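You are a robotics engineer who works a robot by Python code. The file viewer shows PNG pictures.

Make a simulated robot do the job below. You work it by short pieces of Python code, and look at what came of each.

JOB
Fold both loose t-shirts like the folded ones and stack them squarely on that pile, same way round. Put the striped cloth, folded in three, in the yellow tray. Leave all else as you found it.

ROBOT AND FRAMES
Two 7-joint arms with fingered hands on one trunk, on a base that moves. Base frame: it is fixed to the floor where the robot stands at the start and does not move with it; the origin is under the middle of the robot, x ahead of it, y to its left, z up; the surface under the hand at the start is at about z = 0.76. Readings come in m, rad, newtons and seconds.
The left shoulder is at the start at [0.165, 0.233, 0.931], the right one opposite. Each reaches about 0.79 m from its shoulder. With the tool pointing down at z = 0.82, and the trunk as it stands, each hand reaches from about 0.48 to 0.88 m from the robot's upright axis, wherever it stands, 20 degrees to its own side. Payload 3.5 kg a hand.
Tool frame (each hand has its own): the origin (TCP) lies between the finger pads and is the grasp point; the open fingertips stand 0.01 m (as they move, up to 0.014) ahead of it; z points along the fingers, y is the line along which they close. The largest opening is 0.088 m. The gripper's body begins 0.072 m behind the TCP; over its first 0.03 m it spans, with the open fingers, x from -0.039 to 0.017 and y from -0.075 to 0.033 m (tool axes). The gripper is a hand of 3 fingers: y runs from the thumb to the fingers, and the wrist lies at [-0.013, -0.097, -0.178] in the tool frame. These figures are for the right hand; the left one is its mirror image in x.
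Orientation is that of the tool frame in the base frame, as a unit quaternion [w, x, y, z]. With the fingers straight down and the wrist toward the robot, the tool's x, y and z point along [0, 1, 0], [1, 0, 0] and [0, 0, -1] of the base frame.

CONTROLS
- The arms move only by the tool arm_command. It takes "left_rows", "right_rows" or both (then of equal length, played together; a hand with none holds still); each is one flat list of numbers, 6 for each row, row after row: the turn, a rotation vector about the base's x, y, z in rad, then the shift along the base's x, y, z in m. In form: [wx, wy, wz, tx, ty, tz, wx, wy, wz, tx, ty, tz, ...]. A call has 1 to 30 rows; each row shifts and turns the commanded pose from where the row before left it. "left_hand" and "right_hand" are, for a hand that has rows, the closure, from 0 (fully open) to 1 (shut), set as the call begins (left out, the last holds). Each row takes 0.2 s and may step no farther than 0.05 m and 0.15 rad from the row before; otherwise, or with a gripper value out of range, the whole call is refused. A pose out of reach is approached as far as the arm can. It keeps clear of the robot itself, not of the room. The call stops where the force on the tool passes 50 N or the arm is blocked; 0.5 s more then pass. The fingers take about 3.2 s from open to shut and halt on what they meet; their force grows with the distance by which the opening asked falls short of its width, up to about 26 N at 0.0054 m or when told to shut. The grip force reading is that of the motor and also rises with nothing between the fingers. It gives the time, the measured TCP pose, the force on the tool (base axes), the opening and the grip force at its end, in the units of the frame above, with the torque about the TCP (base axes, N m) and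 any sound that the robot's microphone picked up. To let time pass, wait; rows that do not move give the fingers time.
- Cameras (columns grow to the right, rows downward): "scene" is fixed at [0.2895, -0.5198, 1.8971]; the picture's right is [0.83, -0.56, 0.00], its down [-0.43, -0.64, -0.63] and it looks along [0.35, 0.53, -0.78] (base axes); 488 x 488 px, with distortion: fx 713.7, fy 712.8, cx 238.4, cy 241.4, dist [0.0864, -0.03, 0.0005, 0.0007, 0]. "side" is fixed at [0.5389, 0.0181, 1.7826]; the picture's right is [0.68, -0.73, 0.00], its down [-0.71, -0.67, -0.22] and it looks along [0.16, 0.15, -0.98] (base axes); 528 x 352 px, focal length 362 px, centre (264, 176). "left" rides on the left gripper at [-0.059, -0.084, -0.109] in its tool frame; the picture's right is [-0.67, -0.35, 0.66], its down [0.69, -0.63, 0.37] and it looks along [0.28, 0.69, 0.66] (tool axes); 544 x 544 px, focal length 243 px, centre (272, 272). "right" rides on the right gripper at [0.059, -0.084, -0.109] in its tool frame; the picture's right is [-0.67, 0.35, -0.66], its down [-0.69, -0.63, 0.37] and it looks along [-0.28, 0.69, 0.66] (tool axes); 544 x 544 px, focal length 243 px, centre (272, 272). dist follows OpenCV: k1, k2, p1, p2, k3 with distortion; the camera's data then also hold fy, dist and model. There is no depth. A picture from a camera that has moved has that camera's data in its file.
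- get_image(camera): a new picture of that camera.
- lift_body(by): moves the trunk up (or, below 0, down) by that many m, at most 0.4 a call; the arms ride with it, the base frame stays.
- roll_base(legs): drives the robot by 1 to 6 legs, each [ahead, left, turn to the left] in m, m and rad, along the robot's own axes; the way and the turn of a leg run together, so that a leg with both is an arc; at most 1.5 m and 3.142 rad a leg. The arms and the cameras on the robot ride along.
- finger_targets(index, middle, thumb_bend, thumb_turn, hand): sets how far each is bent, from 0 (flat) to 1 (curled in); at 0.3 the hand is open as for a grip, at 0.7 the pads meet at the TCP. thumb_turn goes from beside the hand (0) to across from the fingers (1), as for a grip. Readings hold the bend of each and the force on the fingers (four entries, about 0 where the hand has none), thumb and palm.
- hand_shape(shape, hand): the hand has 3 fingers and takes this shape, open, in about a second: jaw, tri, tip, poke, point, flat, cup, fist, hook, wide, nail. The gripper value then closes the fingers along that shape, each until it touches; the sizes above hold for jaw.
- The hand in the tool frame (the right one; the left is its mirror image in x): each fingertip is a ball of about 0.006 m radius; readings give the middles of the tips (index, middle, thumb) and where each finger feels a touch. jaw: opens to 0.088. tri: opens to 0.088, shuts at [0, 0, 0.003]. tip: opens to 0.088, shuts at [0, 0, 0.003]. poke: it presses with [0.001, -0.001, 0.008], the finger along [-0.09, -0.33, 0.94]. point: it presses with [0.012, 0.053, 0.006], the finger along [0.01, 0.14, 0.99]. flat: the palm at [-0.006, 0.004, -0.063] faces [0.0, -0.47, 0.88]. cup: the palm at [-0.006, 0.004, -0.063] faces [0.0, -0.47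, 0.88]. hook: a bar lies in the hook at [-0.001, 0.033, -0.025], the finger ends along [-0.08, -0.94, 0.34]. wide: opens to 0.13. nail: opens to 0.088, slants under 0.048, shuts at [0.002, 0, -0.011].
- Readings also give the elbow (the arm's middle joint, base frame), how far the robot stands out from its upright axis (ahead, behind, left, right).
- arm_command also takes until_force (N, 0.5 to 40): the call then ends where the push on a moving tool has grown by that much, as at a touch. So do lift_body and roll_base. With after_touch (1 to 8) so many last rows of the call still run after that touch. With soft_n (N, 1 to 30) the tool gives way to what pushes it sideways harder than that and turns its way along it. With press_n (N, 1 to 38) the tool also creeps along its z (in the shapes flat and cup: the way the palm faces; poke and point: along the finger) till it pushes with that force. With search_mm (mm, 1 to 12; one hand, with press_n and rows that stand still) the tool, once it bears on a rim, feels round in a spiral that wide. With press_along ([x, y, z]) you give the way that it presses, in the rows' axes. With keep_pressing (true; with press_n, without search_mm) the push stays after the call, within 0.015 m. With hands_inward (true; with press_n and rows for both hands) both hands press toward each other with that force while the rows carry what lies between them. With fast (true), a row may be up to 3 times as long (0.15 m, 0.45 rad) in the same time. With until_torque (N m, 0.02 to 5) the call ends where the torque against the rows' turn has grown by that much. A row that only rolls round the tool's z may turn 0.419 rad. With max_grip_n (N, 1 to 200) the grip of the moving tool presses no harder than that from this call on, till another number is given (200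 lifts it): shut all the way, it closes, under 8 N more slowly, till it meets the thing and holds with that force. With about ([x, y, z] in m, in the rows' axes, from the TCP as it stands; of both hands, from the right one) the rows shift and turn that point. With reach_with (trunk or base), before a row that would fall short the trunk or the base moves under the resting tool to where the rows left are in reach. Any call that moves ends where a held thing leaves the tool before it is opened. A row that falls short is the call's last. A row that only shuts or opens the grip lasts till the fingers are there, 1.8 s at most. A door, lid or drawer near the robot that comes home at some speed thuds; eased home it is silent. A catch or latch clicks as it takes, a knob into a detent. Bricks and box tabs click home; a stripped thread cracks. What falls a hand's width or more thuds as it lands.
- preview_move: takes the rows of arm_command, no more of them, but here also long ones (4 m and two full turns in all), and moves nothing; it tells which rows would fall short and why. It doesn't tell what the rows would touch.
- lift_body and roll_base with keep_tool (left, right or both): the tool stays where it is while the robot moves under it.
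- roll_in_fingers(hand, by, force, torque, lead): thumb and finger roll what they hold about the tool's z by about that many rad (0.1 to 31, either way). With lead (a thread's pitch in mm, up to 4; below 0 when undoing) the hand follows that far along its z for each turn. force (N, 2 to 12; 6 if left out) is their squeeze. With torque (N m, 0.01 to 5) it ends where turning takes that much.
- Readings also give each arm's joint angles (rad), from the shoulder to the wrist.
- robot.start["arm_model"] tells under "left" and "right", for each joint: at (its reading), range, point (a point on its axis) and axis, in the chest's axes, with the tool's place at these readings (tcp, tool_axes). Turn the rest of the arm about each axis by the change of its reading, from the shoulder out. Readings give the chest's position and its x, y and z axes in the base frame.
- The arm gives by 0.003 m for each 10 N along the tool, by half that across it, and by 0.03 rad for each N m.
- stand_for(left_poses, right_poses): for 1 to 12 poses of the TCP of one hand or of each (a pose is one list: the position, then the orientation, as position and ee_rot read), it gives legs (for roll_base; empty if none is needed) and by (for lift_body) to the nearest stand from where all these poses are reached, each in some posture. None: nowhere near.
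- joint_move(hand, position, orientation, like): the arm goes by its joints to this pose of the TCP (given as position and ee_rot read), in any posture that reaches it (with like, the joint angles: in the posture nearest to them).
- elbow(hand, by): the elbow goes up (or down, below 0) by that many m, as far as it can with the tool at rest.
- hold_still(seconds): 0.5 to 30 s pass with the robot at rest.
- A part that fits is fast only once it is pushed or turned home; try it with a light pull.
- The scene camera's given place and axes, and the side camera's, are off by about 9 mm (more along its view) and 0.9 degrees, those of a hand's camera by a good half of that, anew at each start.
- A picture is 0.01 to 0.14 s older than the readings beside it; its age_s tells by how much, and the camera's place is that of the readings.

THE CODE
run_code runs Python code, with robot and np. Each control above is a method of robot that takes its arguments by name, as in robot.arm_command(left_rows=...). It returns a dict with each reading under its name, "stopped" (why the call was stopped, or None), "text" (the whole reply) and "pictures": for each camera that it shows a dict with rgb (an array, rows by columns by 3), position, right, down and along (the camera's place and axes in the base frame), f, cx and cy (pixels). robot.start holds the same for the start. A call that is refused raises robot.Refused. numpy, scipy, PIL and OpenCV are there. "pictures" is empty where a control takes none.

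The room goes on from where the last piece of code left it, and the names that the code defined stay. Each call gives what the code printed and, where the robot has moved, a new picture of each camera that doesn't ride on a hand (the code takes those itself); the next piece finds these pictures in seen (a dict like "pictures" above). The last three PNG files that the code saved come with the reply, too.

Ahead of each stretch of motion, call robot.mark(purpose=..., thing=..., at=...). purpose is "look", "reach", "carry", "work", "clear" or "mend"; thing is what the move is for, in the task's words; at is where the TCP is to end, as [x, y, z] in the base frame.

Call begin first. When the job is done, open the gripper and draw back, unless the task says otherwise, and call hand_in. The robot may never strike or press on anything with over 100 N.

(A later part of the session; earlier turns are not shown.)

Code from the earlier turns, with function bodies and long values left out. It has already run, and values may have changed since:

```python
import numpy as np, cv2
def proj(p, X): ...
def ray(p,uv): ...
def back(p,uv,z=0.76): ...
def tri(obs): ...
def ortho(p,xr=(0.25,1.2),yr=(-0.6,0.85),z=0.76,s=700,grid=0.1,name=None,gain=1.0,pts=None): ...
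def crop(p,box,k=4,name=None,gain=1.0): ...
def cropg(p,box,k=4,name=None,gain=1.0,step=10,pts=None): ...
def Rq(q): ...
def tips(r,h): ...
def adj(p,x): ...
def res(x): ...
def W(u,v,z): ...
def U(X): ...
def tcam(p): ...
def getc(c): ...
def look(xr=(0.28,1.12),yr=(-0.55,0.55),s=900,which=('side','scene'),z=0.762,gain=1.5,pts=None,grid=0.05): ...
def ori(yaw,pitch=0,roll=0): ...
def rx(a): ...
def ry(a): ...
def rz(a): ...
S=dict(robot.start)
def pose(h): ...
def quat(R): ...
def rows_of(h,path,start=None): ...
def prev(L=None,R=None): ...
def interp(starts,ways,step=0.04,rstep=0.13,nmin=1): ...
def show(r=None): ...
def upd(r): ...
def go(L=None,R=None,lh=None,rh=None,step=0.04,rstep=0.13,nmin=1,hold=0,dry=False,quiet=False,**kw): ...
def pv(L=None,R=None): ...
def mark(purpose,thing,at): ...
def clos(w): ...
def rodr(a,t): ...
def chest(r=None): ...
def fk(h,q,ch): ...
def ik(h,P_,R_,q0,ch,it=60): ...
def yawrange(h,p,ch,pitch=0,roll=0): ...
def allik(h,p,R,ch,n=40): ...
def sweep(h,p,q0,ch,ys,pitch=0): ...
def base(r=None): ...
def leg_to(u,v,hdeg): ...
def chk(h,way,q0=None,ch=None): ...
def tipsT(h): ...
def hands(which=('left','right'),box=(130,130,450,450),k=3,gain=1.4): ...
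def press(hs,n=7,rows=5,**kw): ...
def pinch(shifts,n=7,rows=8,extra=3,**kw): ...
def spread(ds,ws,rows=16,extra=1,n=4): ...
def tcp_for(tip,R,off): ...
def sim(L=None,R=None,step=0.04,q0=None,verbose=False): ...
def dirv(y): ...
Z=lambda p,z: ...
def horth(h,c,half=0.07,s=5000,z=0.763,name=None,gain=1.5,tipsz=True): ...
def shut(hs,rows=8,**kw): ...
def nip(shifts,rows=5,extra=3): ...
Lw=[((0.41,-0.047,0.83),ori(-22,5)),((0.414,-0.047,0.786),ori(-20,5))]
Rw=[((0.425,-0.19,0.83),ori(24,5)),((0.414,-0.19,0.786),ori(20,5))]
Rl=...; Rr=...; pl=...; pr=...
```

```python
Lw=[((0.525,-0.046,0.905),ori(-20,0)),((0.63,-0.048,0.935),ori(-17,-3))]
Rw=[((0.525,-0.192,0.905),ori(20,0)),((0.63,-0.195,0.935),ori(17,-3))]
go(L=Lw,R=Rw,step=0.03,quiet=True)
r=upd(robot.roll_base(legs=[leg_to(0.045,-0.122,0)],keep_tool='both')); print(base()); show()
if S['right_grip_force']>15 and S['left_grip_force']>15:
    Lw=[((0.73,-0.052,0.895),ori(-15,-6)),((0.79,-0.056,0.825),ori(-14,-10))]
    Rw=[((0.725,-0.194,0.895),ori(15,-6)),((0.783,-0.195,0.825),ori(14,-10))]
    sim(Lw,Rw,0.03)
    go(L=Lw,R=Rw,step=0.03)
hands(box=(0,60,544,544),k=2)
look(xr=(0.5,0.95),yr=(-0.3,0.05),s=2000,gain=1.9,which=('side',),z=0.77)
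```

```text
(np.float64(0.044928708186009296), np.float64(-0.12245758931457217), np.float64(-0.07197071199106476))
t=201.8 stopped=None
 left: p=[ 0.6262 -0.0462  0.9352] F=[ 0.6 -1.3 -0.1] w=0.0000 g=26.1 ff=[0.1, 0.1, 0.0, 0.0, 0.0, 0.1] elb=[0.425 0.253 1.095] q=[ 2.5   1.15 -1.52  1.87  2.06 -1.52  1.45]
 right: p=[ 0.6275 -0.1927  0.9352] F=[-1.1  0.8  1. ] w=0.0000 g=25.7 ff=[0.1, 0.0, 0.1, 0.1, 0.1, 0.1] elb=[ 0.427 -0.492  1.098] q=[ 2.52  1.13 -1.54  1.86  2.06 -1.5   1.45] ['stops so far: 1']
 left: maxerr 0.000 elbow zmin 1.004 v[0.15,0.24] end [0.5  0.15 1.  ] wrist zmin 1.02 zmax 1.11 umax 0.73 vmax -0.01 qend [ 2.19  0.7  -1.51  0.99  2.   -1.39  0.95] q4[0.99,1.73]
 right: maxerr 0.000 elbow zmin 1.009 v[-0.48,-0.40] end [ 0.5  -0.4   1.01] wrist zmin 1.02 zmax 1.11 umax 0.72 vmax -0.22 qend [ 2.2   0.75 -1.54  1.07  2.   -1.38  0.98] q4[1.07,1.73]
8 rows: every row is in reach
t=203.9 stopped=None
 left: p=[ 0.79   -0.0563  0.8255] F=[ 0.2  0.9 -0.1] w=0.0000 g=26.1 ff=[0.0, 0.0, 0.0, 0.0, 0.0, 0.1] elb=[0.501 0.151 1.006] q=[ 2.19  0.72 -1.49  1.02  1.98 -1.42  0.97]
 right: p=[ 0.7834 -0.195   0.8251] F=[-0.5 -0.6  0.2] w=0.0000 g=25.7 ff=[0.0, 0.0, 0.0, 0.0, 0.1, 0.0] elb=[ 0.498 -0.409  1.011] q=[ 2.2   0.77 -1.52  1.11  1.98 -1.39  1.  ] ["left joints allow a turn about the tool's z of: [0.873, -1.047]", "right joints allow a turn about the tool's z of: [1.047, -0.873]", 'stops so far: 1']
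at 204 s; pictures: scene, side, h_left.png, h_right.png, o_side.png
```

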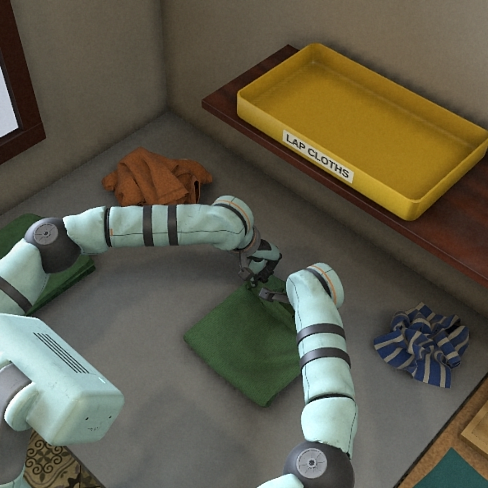

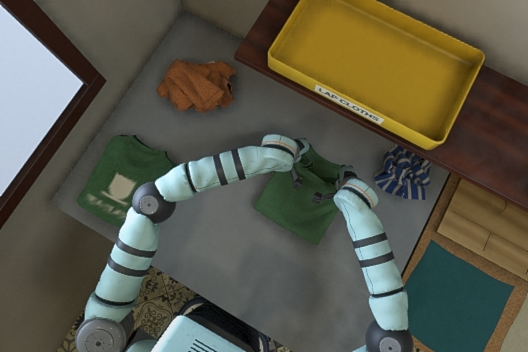

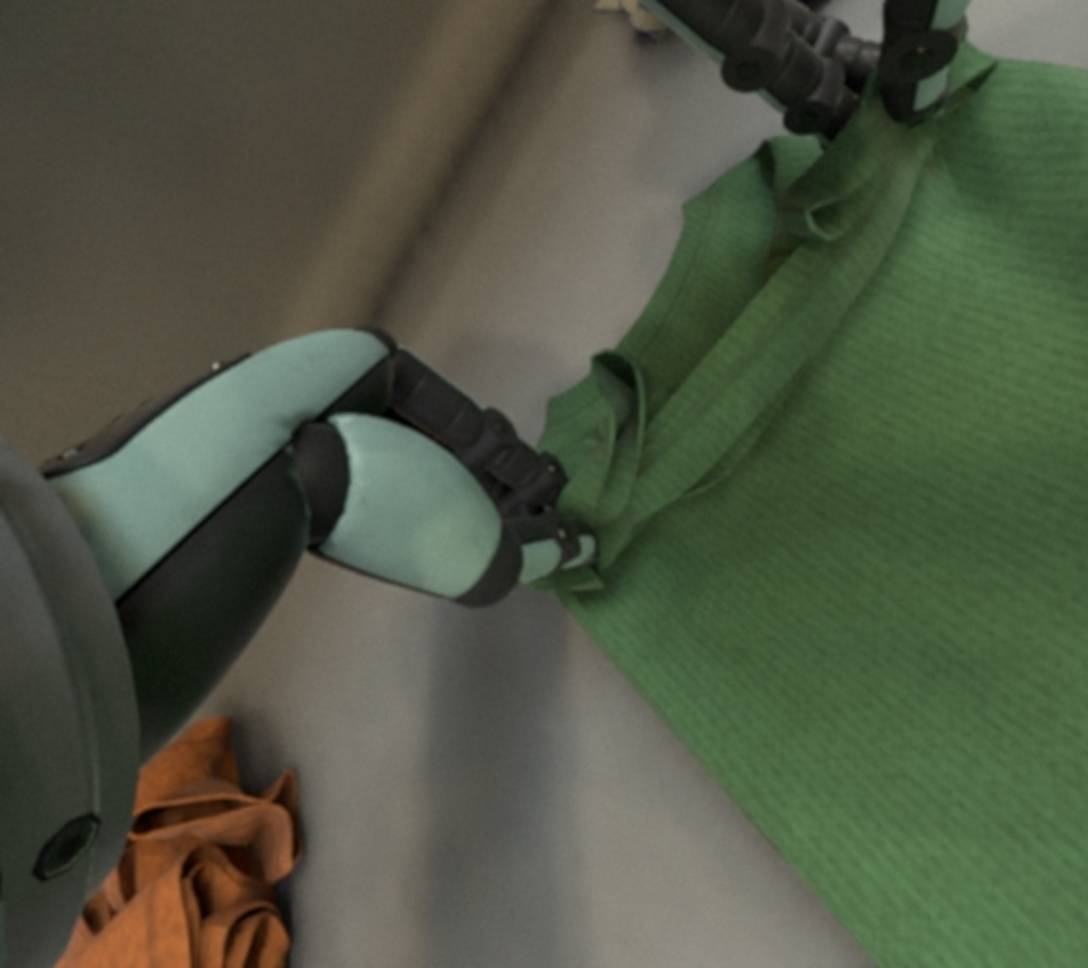

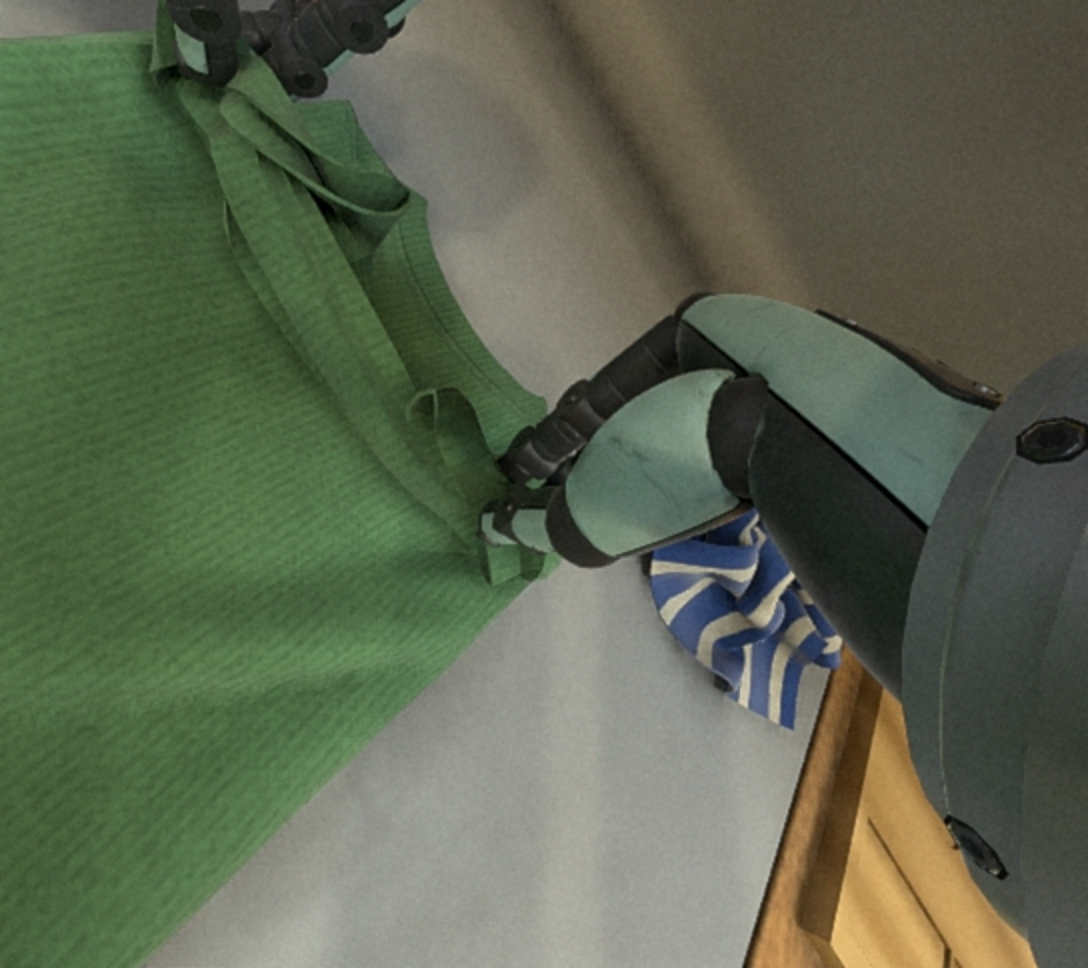

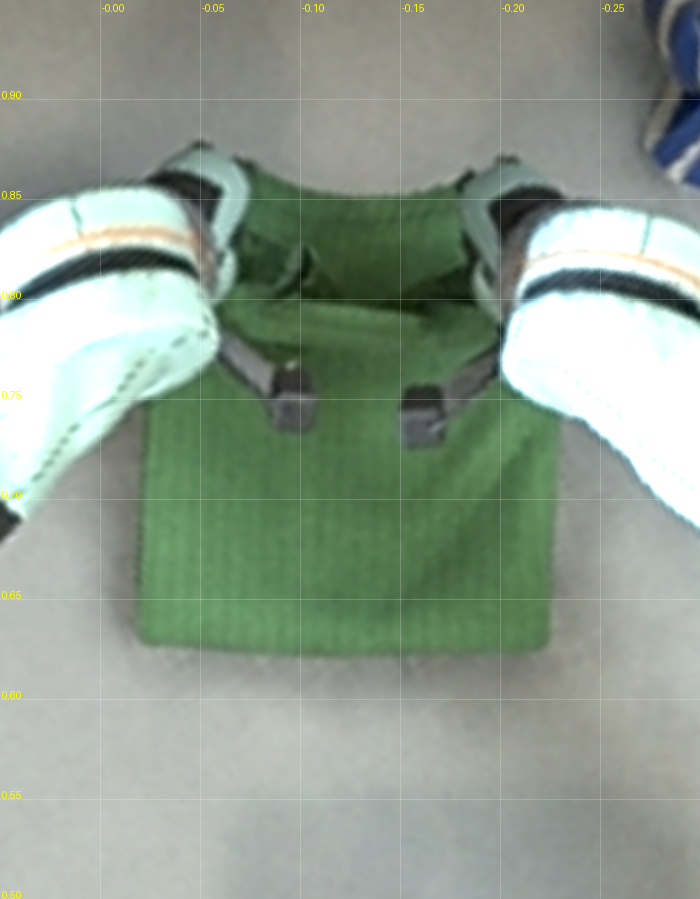

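```python
L1=[((0.812,-0.059,0.802),ori(-14,-8))]; R1=[((0.803,-0.195,0.802),ori(14,-8))]
Lw=[((0.82,-0.059,0.797),ori(-14,-2)),((0.885,-0.062,0.792),ori(-14,14)),((0.86,-0.04,0.86),ori(-18,10))]
Rw=[((0.811,-0.195,0.797),ori(14,-2)),((0.878,-0.193,0.792),ori(14,14)),((0.85,-0.22,0.86),ori(18,10))]
sim(L1+Lw,R1+Rw)
go(L=L1,R=R1,step=0.015,quiet=True)
mark('clear','green t-shirt',(0.86,-0.04,0.86))
go(L=Lw,R=Rw,step=[0.002,0.012,0.04],lh=clos(0.024),rh=clos(0.024))
hands(box=(0,60,544,544),k=2)
look(xr=(0.5,0.95),yr=(-0.3,0.05),s=2000,gain=1.9,which=('side',),z=0.77)
```

```text
left: maxerr 0.000 elbow zmin 0.958 v[0.13,0.16] end [0.5  0.16 0.99] wrist zmin 0.94 zmax 1.02 umax 0.76 vmax 0.01 qend [ 2.14  0.75 -1.43  0.95  1.71 -1.02  0.74] q4[0.82,0.99]
 right: maxerr 0.000 elbow zmin 0.962 v[-0.43,-0.40] end [ 0.5  -0.43  1.  ] wrist zmin 0.94 zmax 1.02 umax 0.75 vmax -0.22 qend [ 2.14  0.84 -1.46  1.06  1.7  -1.01  0.78] q4[0.93,1.09]
8 rows: every row is in reach
t=209.9 stopped=None
 left: p=[ 0.8596 -0.0398  0.8623] F=[ 0.4  0.2 -0.1] w=0.0238 g=0.0 ff=[0.0, 0.1, 0.0, 0.1, 0.1, 0.0] elb=[0.498 0.169 1.005] q=[ 2.18  0.78 -1.48  0.99  1.73 -1.01  0.77]
 right: p=[ 0.8492 -0.2202  0.8614] F=[-1.1  0.3  0.3] w=0.0253 g=0.0 ff=[0.0, 0.0, 0.0, 0.1, 0.1, 0.0] elb=[ 0.492 -0.437  1.009] q=[ 2.18  0.86 -1.51  1.11  1.71 -1.    0.81] ["left joints allow a turn about the tool's z of: [0.698, -1.047]", "right joints allow a turn about the tool's z of: [1.222, -0.873]", 'stops so far: 1']
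at 210 s; pictures: scene, side, h_left.png, h_right.png, o_side.png
```

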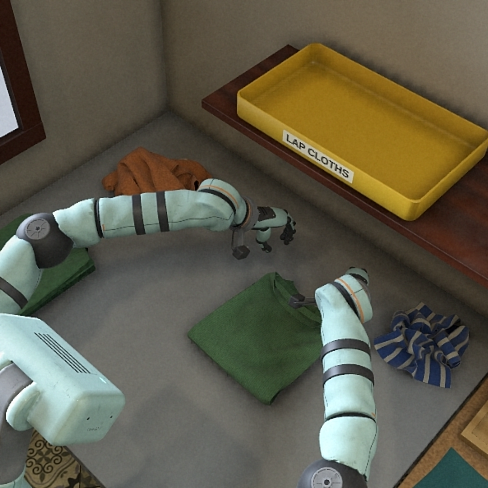

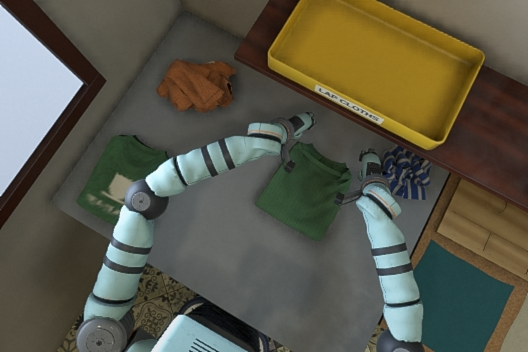

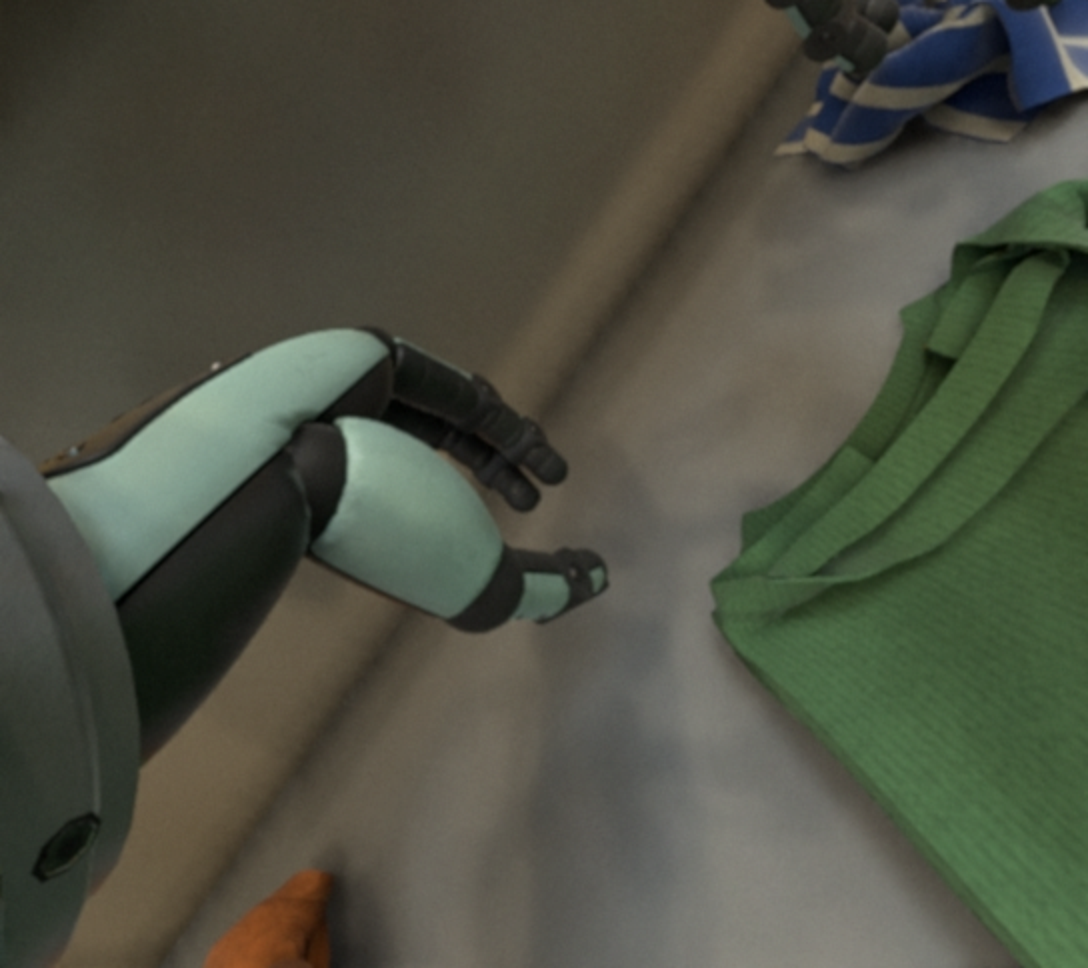

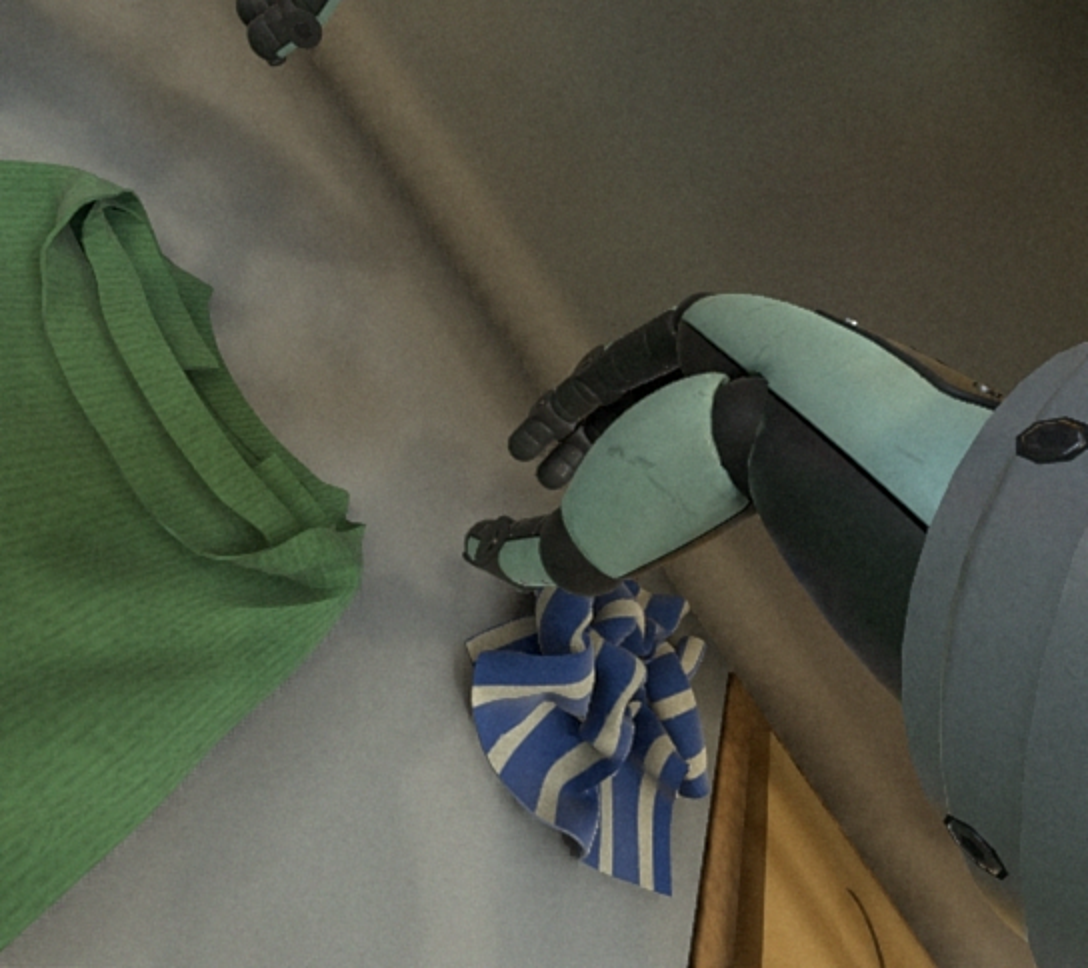

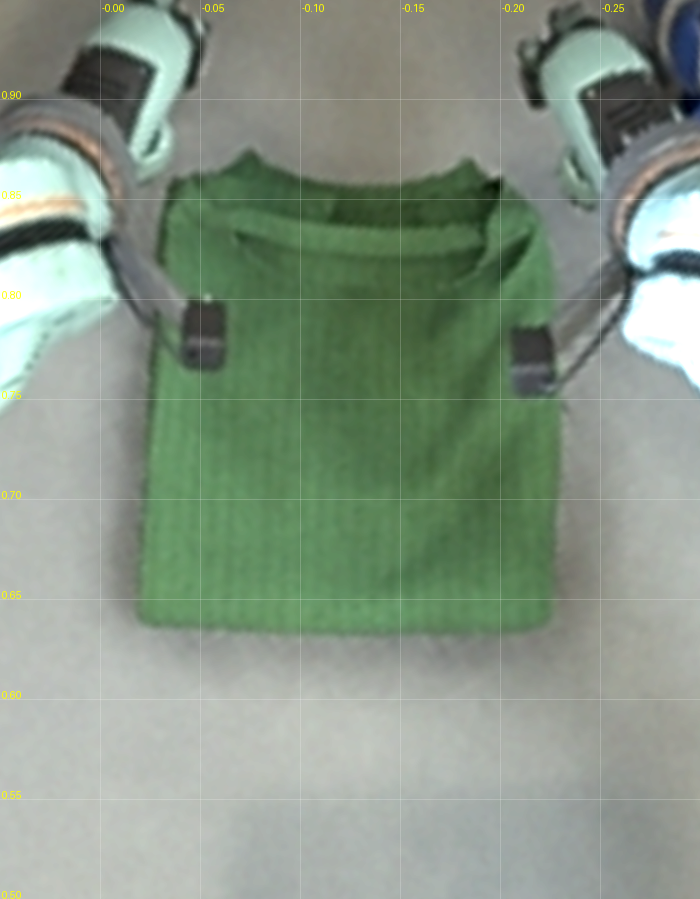

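```python
Rw=[((0.775,-0.145,0.825),ori(14,10)),((0.785,-0.133,0.789),ori(14,10)),((0.89,-0.13,0.786),ori(14,16)),((0.84,-0.2,0.86),ori(20,10)),((0.70,-0.33,0.88),ori(30,0))]
Lw=[((0.76,0.05,0.87),ori(-25,5)),((0.74,0.07,0.87),ori(-25,5)),((0.74,0.07,0.87),ori(-20,5)),((0.74,0.06,0.87),ori(-10,3)),((0.74,0.04,0.87),ori(0,0))]
sim(Lw,Rw,[0.04,0.03,0.012,0.04,0.04])
mark('work','green t-shirt',(0.89,-0.13,0.786))
go(L=Lw,R=Rw,step=[0.04,0.03,0.012,0.04,0.04])
look(xr=(0.55,0.95),yr=(-0.3,0.05),s=2000,gain=1.9,z=0.775)
hands(which=('right',),box=(60,60,400,400),k=3)
```

```text
left: maxerr 0.000 elbow zmin 1.010 v[0.21,0.31] end [0.45 0.26 1.05] wrist zmin 1.03 zmax 1.05 umax 0.72 vmax 0.13 qend [ 2.31  1.15 -1.61  1.6   1.79 -1.37  1.42] q4[1.20,1.66]
 right: maxerr 0.000 elbow zmin 0.951 v[-0.57,-0.33] end [ 0.4  -0.57  1.03] wrist zmin 0.93 zmax 1.06 umax 0.75 vmax -0.18 qend [ 2.17  1.41 -1.44  1.71  2.03 -1.21  0.64] q4[0.70,1.71]
23 rows: every row is in reach
t=215.6 stopped=None
 left: p=[0.7398 0.0394 0.8693] F=[-0.1 -0.3  0.4] w=0.0238 g=0.0 ff=[0.0, 0.0, 0.1, 0.0, 0.0, 0.0] elb=[0.444 0.265 1.048] q=[ 2.29  1.15 -1.58  1.62  1.78 -1.4   1.44]
 right: p=[ 0.6998 -0.3301  0.88  ] F=[-1.7  0.   0.7] w=0.0253 g=0.1 ff=[0.0, 0.0, 0.0, 0.0, 0.0, 0.1] elb=[ 0.398 -0.573  1.026] q=[ 2.13  1.41 -1.39  1.72  2.01 -1.23  0.66] ["left joints allow a turn about the tool's z of: [1.92, -1.571]", "right joints allow a turn about the tool's z of: [2.269, -1.222]", 'stops so far: 1']
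at 216 s; pictures: scene, side, o_side.png, o_scene.png, h_right.png
```

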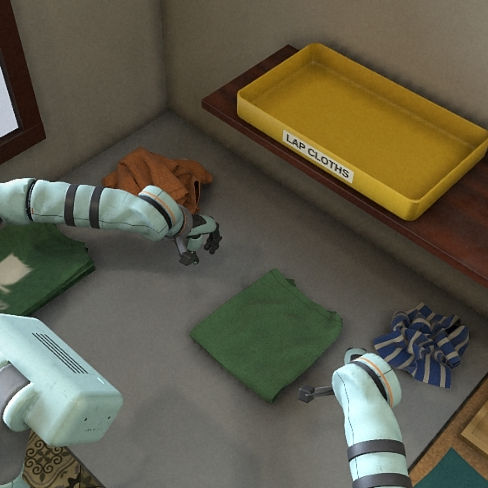

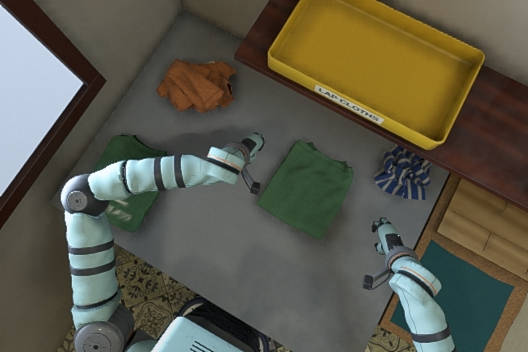

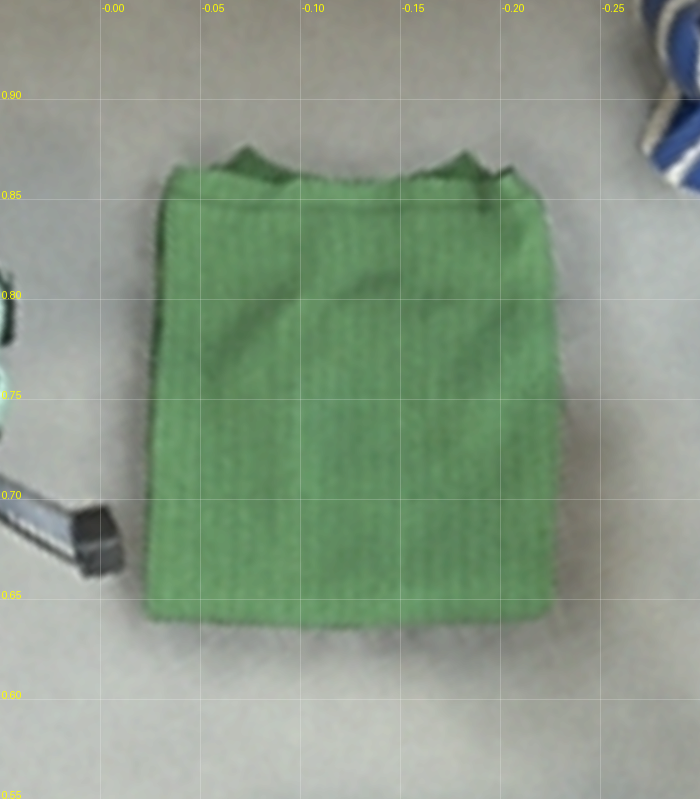

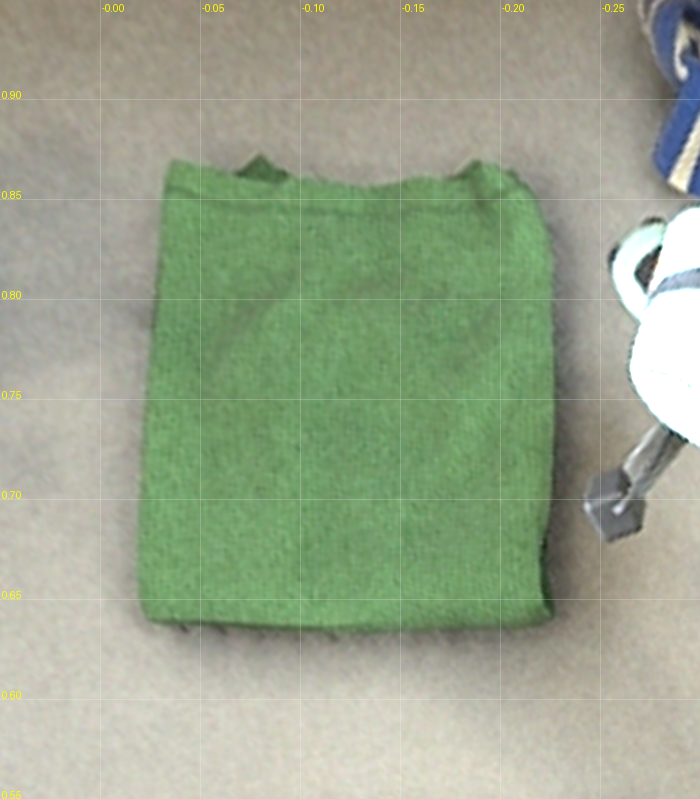

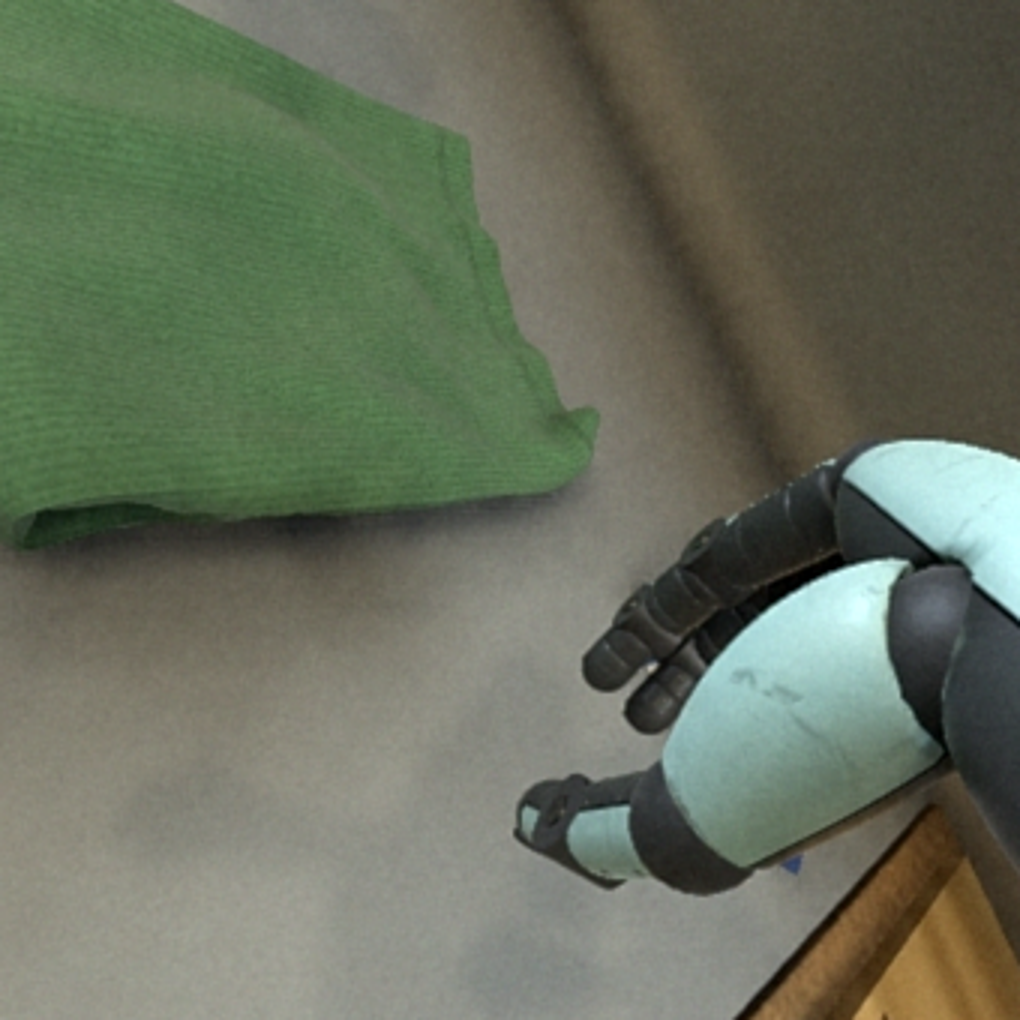

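```python
zc=0.781
for y0 in (15,25,35):
    A=[((0.748,-0.115,0.84),ori(y0)),((0.75,-0.125,0.80),ori(y0))]
    B=[((0.68,-0.12,zc),ori(y0-40)),((0.60,-0.115,zc),ori(y0-90)),((0.555,-0.11,zc),ori(y0-135)),((0.535,-0.11,zc),ori(y0-180)),((0.44,-0.11,zc),ori(y0-180))]
    sim(A+B,None)
```

```text
left: maxerr 0.015 elbow zmin 0.892 v[0.10,0.25] end [0.5  0.18 0.9 ] wrist zmin 0.95 zmax 1.05 umax 0.65 vmax 0.00 qend [ 1.77  0.7  -1.03  1.9   2.78 -1.96 -0.61] q4[1.25,1.90]
37 rows: left hand would fall short: row 18 (row 18: joint 5 at its end (1 is at the shoulder); short by 0.013 m and 0.07 rad; another posture of the arm reaches the last pose; with reach_with the robot looks for a place from which the rows are in reach)
 left: maxerr 0.000 elbow zmin 0.921 v[0.08,0.25] end [0.5  0.2  0.92] wrist zmin 0.96 zmax 1.05 umax 0.66 vmax -0.00 qend [ 1.83  0.8  -1.11  1.95  2.69 -1.73 -0.63] q4[1.17,1.95]
37 rows: every row is in reach
 left: maxerr 0.000 elbow zmin 0.951 v[0.06,0.26] end [0.49 0.22 0.95] wrist zmin 0.96 zmax 1.05 umax 0.66 vmax -0.01 qend [ 1.93  0.89 -1.24  2.01  2.63 -1.47 -0.65] q4[1.07,2.01]
37 rows: every row is in reach
at 216 s; pictures: scene, side
```

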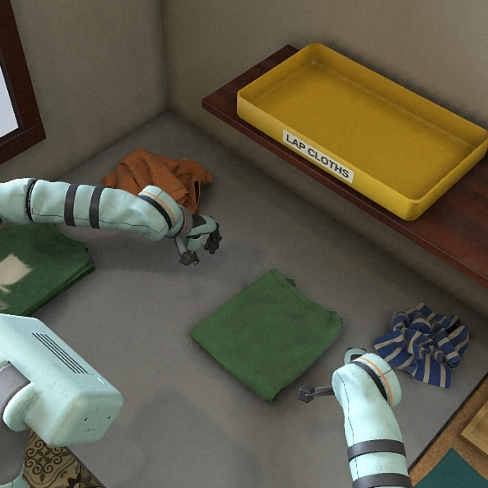

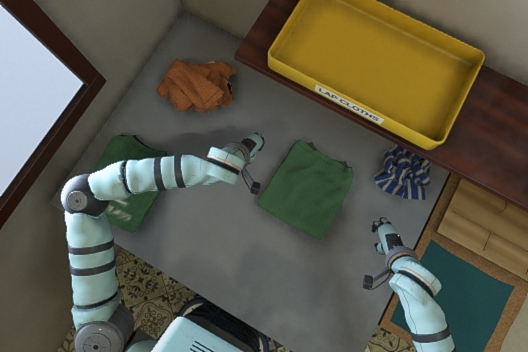

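```python
y0=38
A=[((0.748,-0.115,0.845),ori(y0)),((0.75,-0.125,0.815),ori(y0))]
mark('reach','green t-shirt',(0.75,-0.125,0.78))
go(L=A,lh=0.0,step=0.025,quiet=True)
go(L=[((0.75,-0.125,0.786),ori(y0))],step=0.01,quiet=True)
press(['left'],6,5)
print(tipsT('left'))
zc=pose('left')[0][2]
mark('work','green t-shirt',(0.44,-0.11,zc))
go(L=[((0.68,-0.12,zc),ori(y0-40))],step=0.015,rstep=0.1,press_n=6,press_along=[0,0,-1])
print(tipsT('left'))
look(xr=(0.35,0.95),yr=(-0.35,0.15),s=1500,gain=1.9,z=0.775)
hands(which=('left',),box=(100,100,544,544),k=2)
```

```text
t=220.9 stopped=None
 left: p=[ 0.7495 -0.125   0.7785] F=[0.1 0.6 2.1] w=0.0816 g=0.0 ff=[0.1, 0.1, 0.0, 0.1, 0.1, 0.0] elb=[0.494 0.053 1.023] q=[ 2.35  0.41 -1.84  1.08  2.   -1.71  2.35]
 right: p=[ 0.6999 -0.3308  0.8797] F=[-1.8 -0.1  1. ] w=0.0253 g=0.1 ff=[0.0, 0.1, 0.0, 0.1, 0.1, 0.1] elb=[ 0.396 -0.572  1.03 ] q=[ 2.18  1.42 -1.44  1.73  2.02 -1.21  0.65] ["left joints allow a turn about the tool's z of: [2.269, -0.349]", 'stops so far: 1']
[[ 0.7919 -0.098   0.7763]
 [ 0.7832 -0.0871  0.7758]
 [ 0.7106 -0.1563  0.7773]]
t=222.8 stopped=None
 left: p=[ 0.6795 -0.1199  0.7763] F=[2.3 0.6 6.1] w=0.0781 g=0.0 ff=[0.1, 0.0, 0.0, 0.1, 0.0, 0.1] elb=[0.491 0.16  1.036] q=[ 2.31  0.77 -1.71  1.73  1.59 -1.38  1.96]
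 right: p=[ 0.6997 -0.3307  0.8798] F=[-1.7 -0.1  1. ] w=0.0253 g=0.2 ff=[0.0, 0.0, 0.0, 0.0, 0.0, 0.0] elb=[ 0.396 -0.572  1.03 ] q=[ 2.18  1.42 -1.44  1.72  2.03 -1.21  0.65] ["left joints allow a turn about the tool's z of: [2.443, -1.396]", 'stops so far: 1']
[[ 0.7294 -0.1268  0.7748]
 [ 0.7307 -0.1123  0.7741]
 [ 0.6334 -0.1187  0.7754]]
at 223 s; pictures: scene, side, o_side.png, o_scene.png, h_left.png
```

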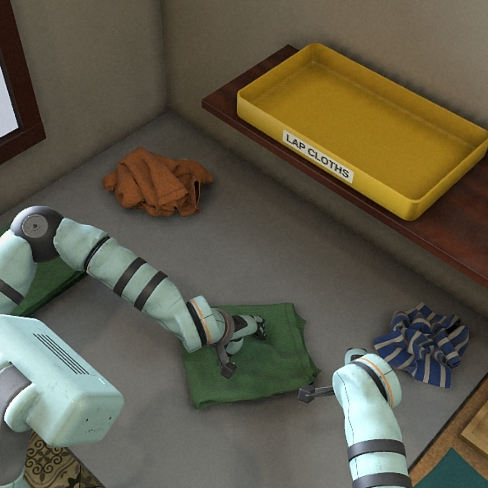

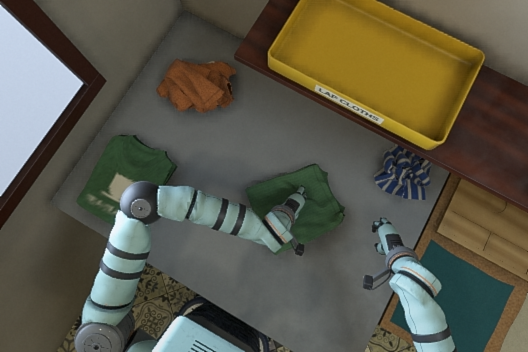

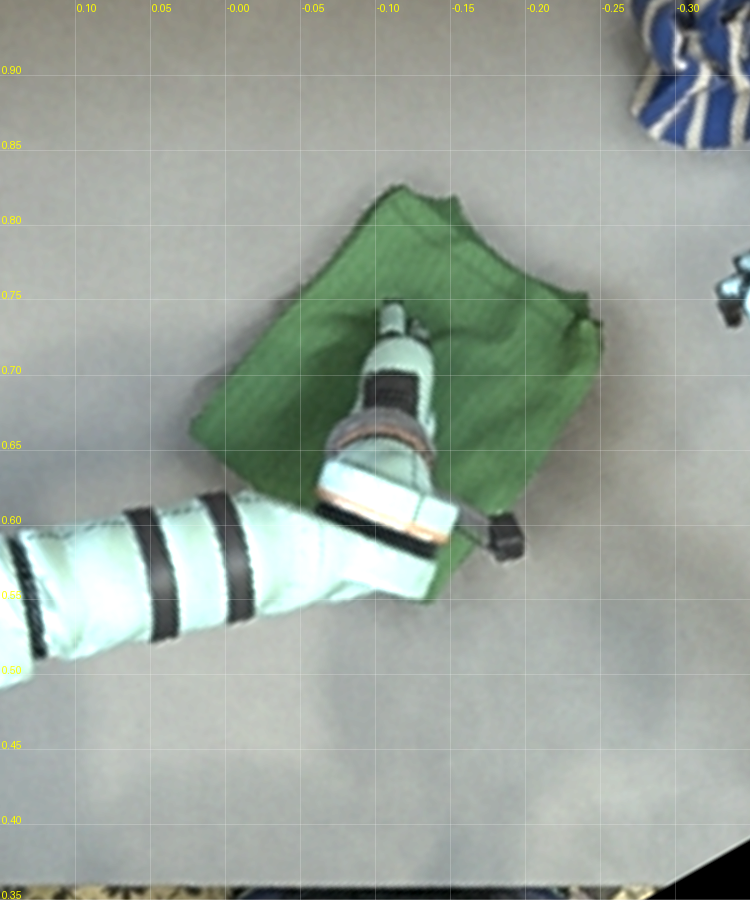

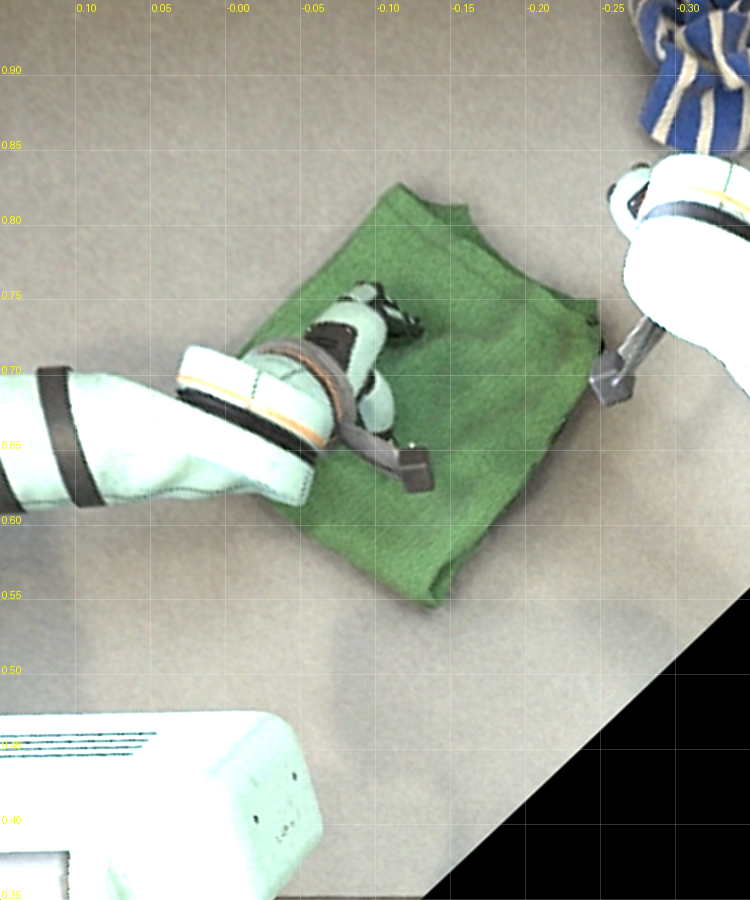

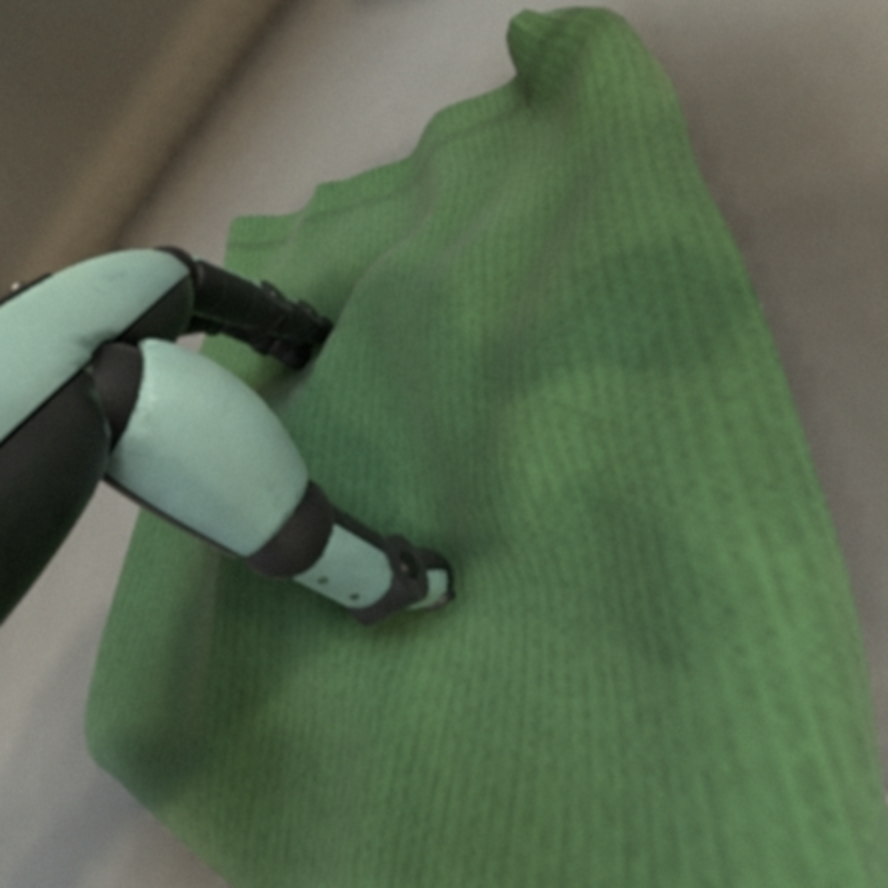

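```python
zc=pose('left')[0][2]
B=[((0.60,-0.115,zc),ori(y0-90)),((0.56,-0.11,zc),ori(y0-135)),((0.54,-0.11,zc),ori(y0-183))]
go(L=B,step=0.015,rstep=0.11,press_n=6,press_along=[0,0,-1])
look(xr=(0.3,0.8),yr=(-0.35,0.15),s=1800,gain=1.9,z=0.775)
hands(which=('left',),box=(60,60,544,544),k=2)
```

```text
t=230.7 stopped=None
 left: p=[ 0.5394 -0.1098  0.7763] F=[2.2 0.1 5.9] w=0.0777 g=0.0 ff=[0.1, 0.0, 0.0, 0.0, 0.1, 0.0] elb=[0.499 0.198 0.942] q=[ 1.92  0.81 -1.22  1.62  2.74 -1.73 -0.78]
 right: p=[ 0.6998 -0.3306  0.8799] F=[-1.4 -0.4  1.1] w=0.0253 g=0.1 ff=[0.0, 0.1, 0.0, 0.0, 0.2, 0.0] elb=[ 0.396 -0.572  1.03 ] q=[ 2.18  1.42 -1.44  1.72  2.03 -1.21  0.65] ["left joints allow a turn about the tool's z of: [0.175, -3.491]", 'stops so far: 1']
at 231 s; pictures: scene, side, o_side.png, o_scene.png, h_left.png
```

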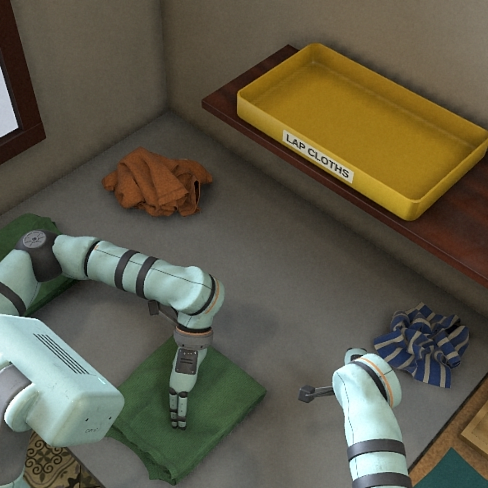

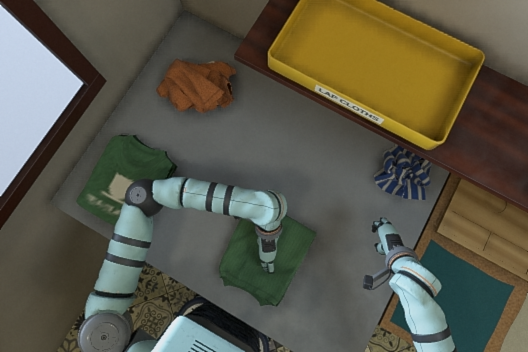

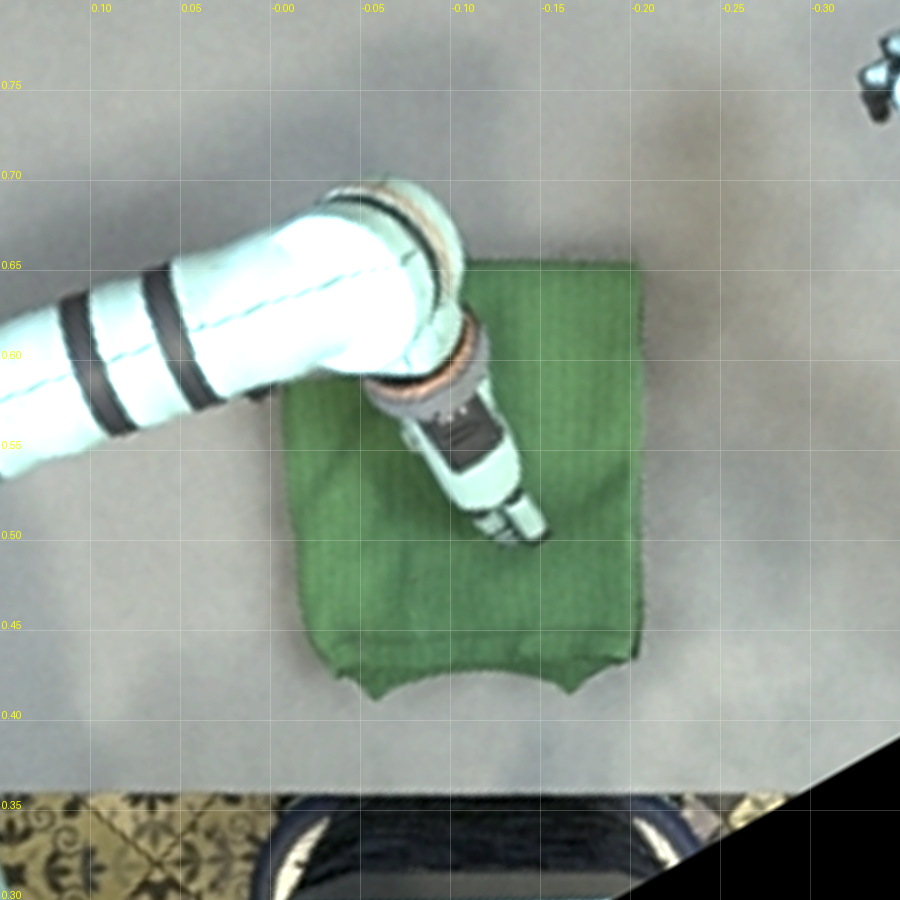

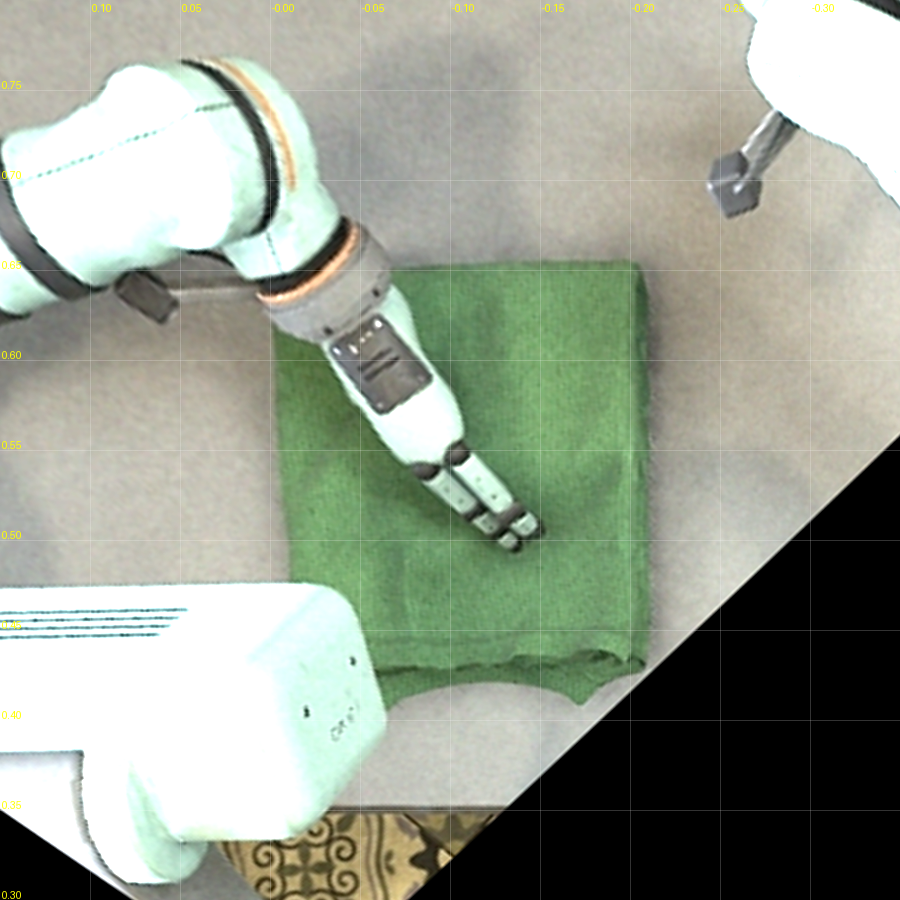

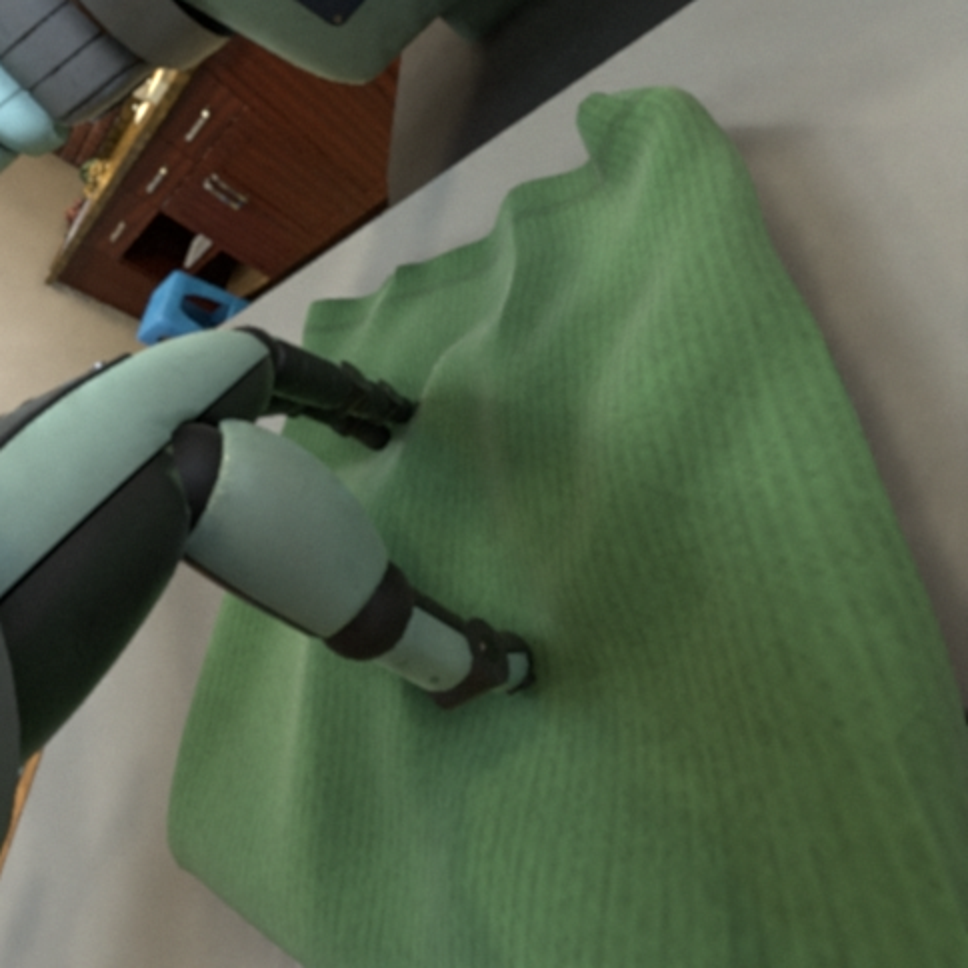

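```python
u0,v0,h0=base()
mark('work','green t-shirt',(0.43,-0.11,0.776))
r=upd(robot.roll_base(legs=[[-0.11,0,0]])); print(base()); show()
look(xr=(0.22,0.7),yr=(-0.35,0.15),s=1800,gain=1.9,z=0.768)
```

```text
(np.float64(-0.06877198138940703), np.float64(-0.1214710853486337), np.float64(0.2718039650874279))
t=233.2 stopped=None
 left: p=[ 0.4266 -0.109   0.776 ] F=[-1.3  0.3  5.4] w=0.0777 g=0.1 ff=[0.1, 0.0, 0.0, 0.0, 0.1, 0.0] elb=[0.385 0.197 0.942] q=[ 1.92  0.8  -1.22  1.61  2.76 -1.74 -0.78]
 right: p=[ 0.5875 -0.3289  0.8799] F=[-0.4 -0.6  1. ] w=0.0253 g=0.1 ff=[0.0, 0.0, 0.0, 0.1, 0.0, 0.1] elb=[ 0.286 -0.572  1.03 ] q=[ 2.18  1.42 -1.44  1.72  2.03 -1.21  0.65] ['stops so far: 1']
at 234 s; pictures: scene, side, o_side.png, o_scene.png
```

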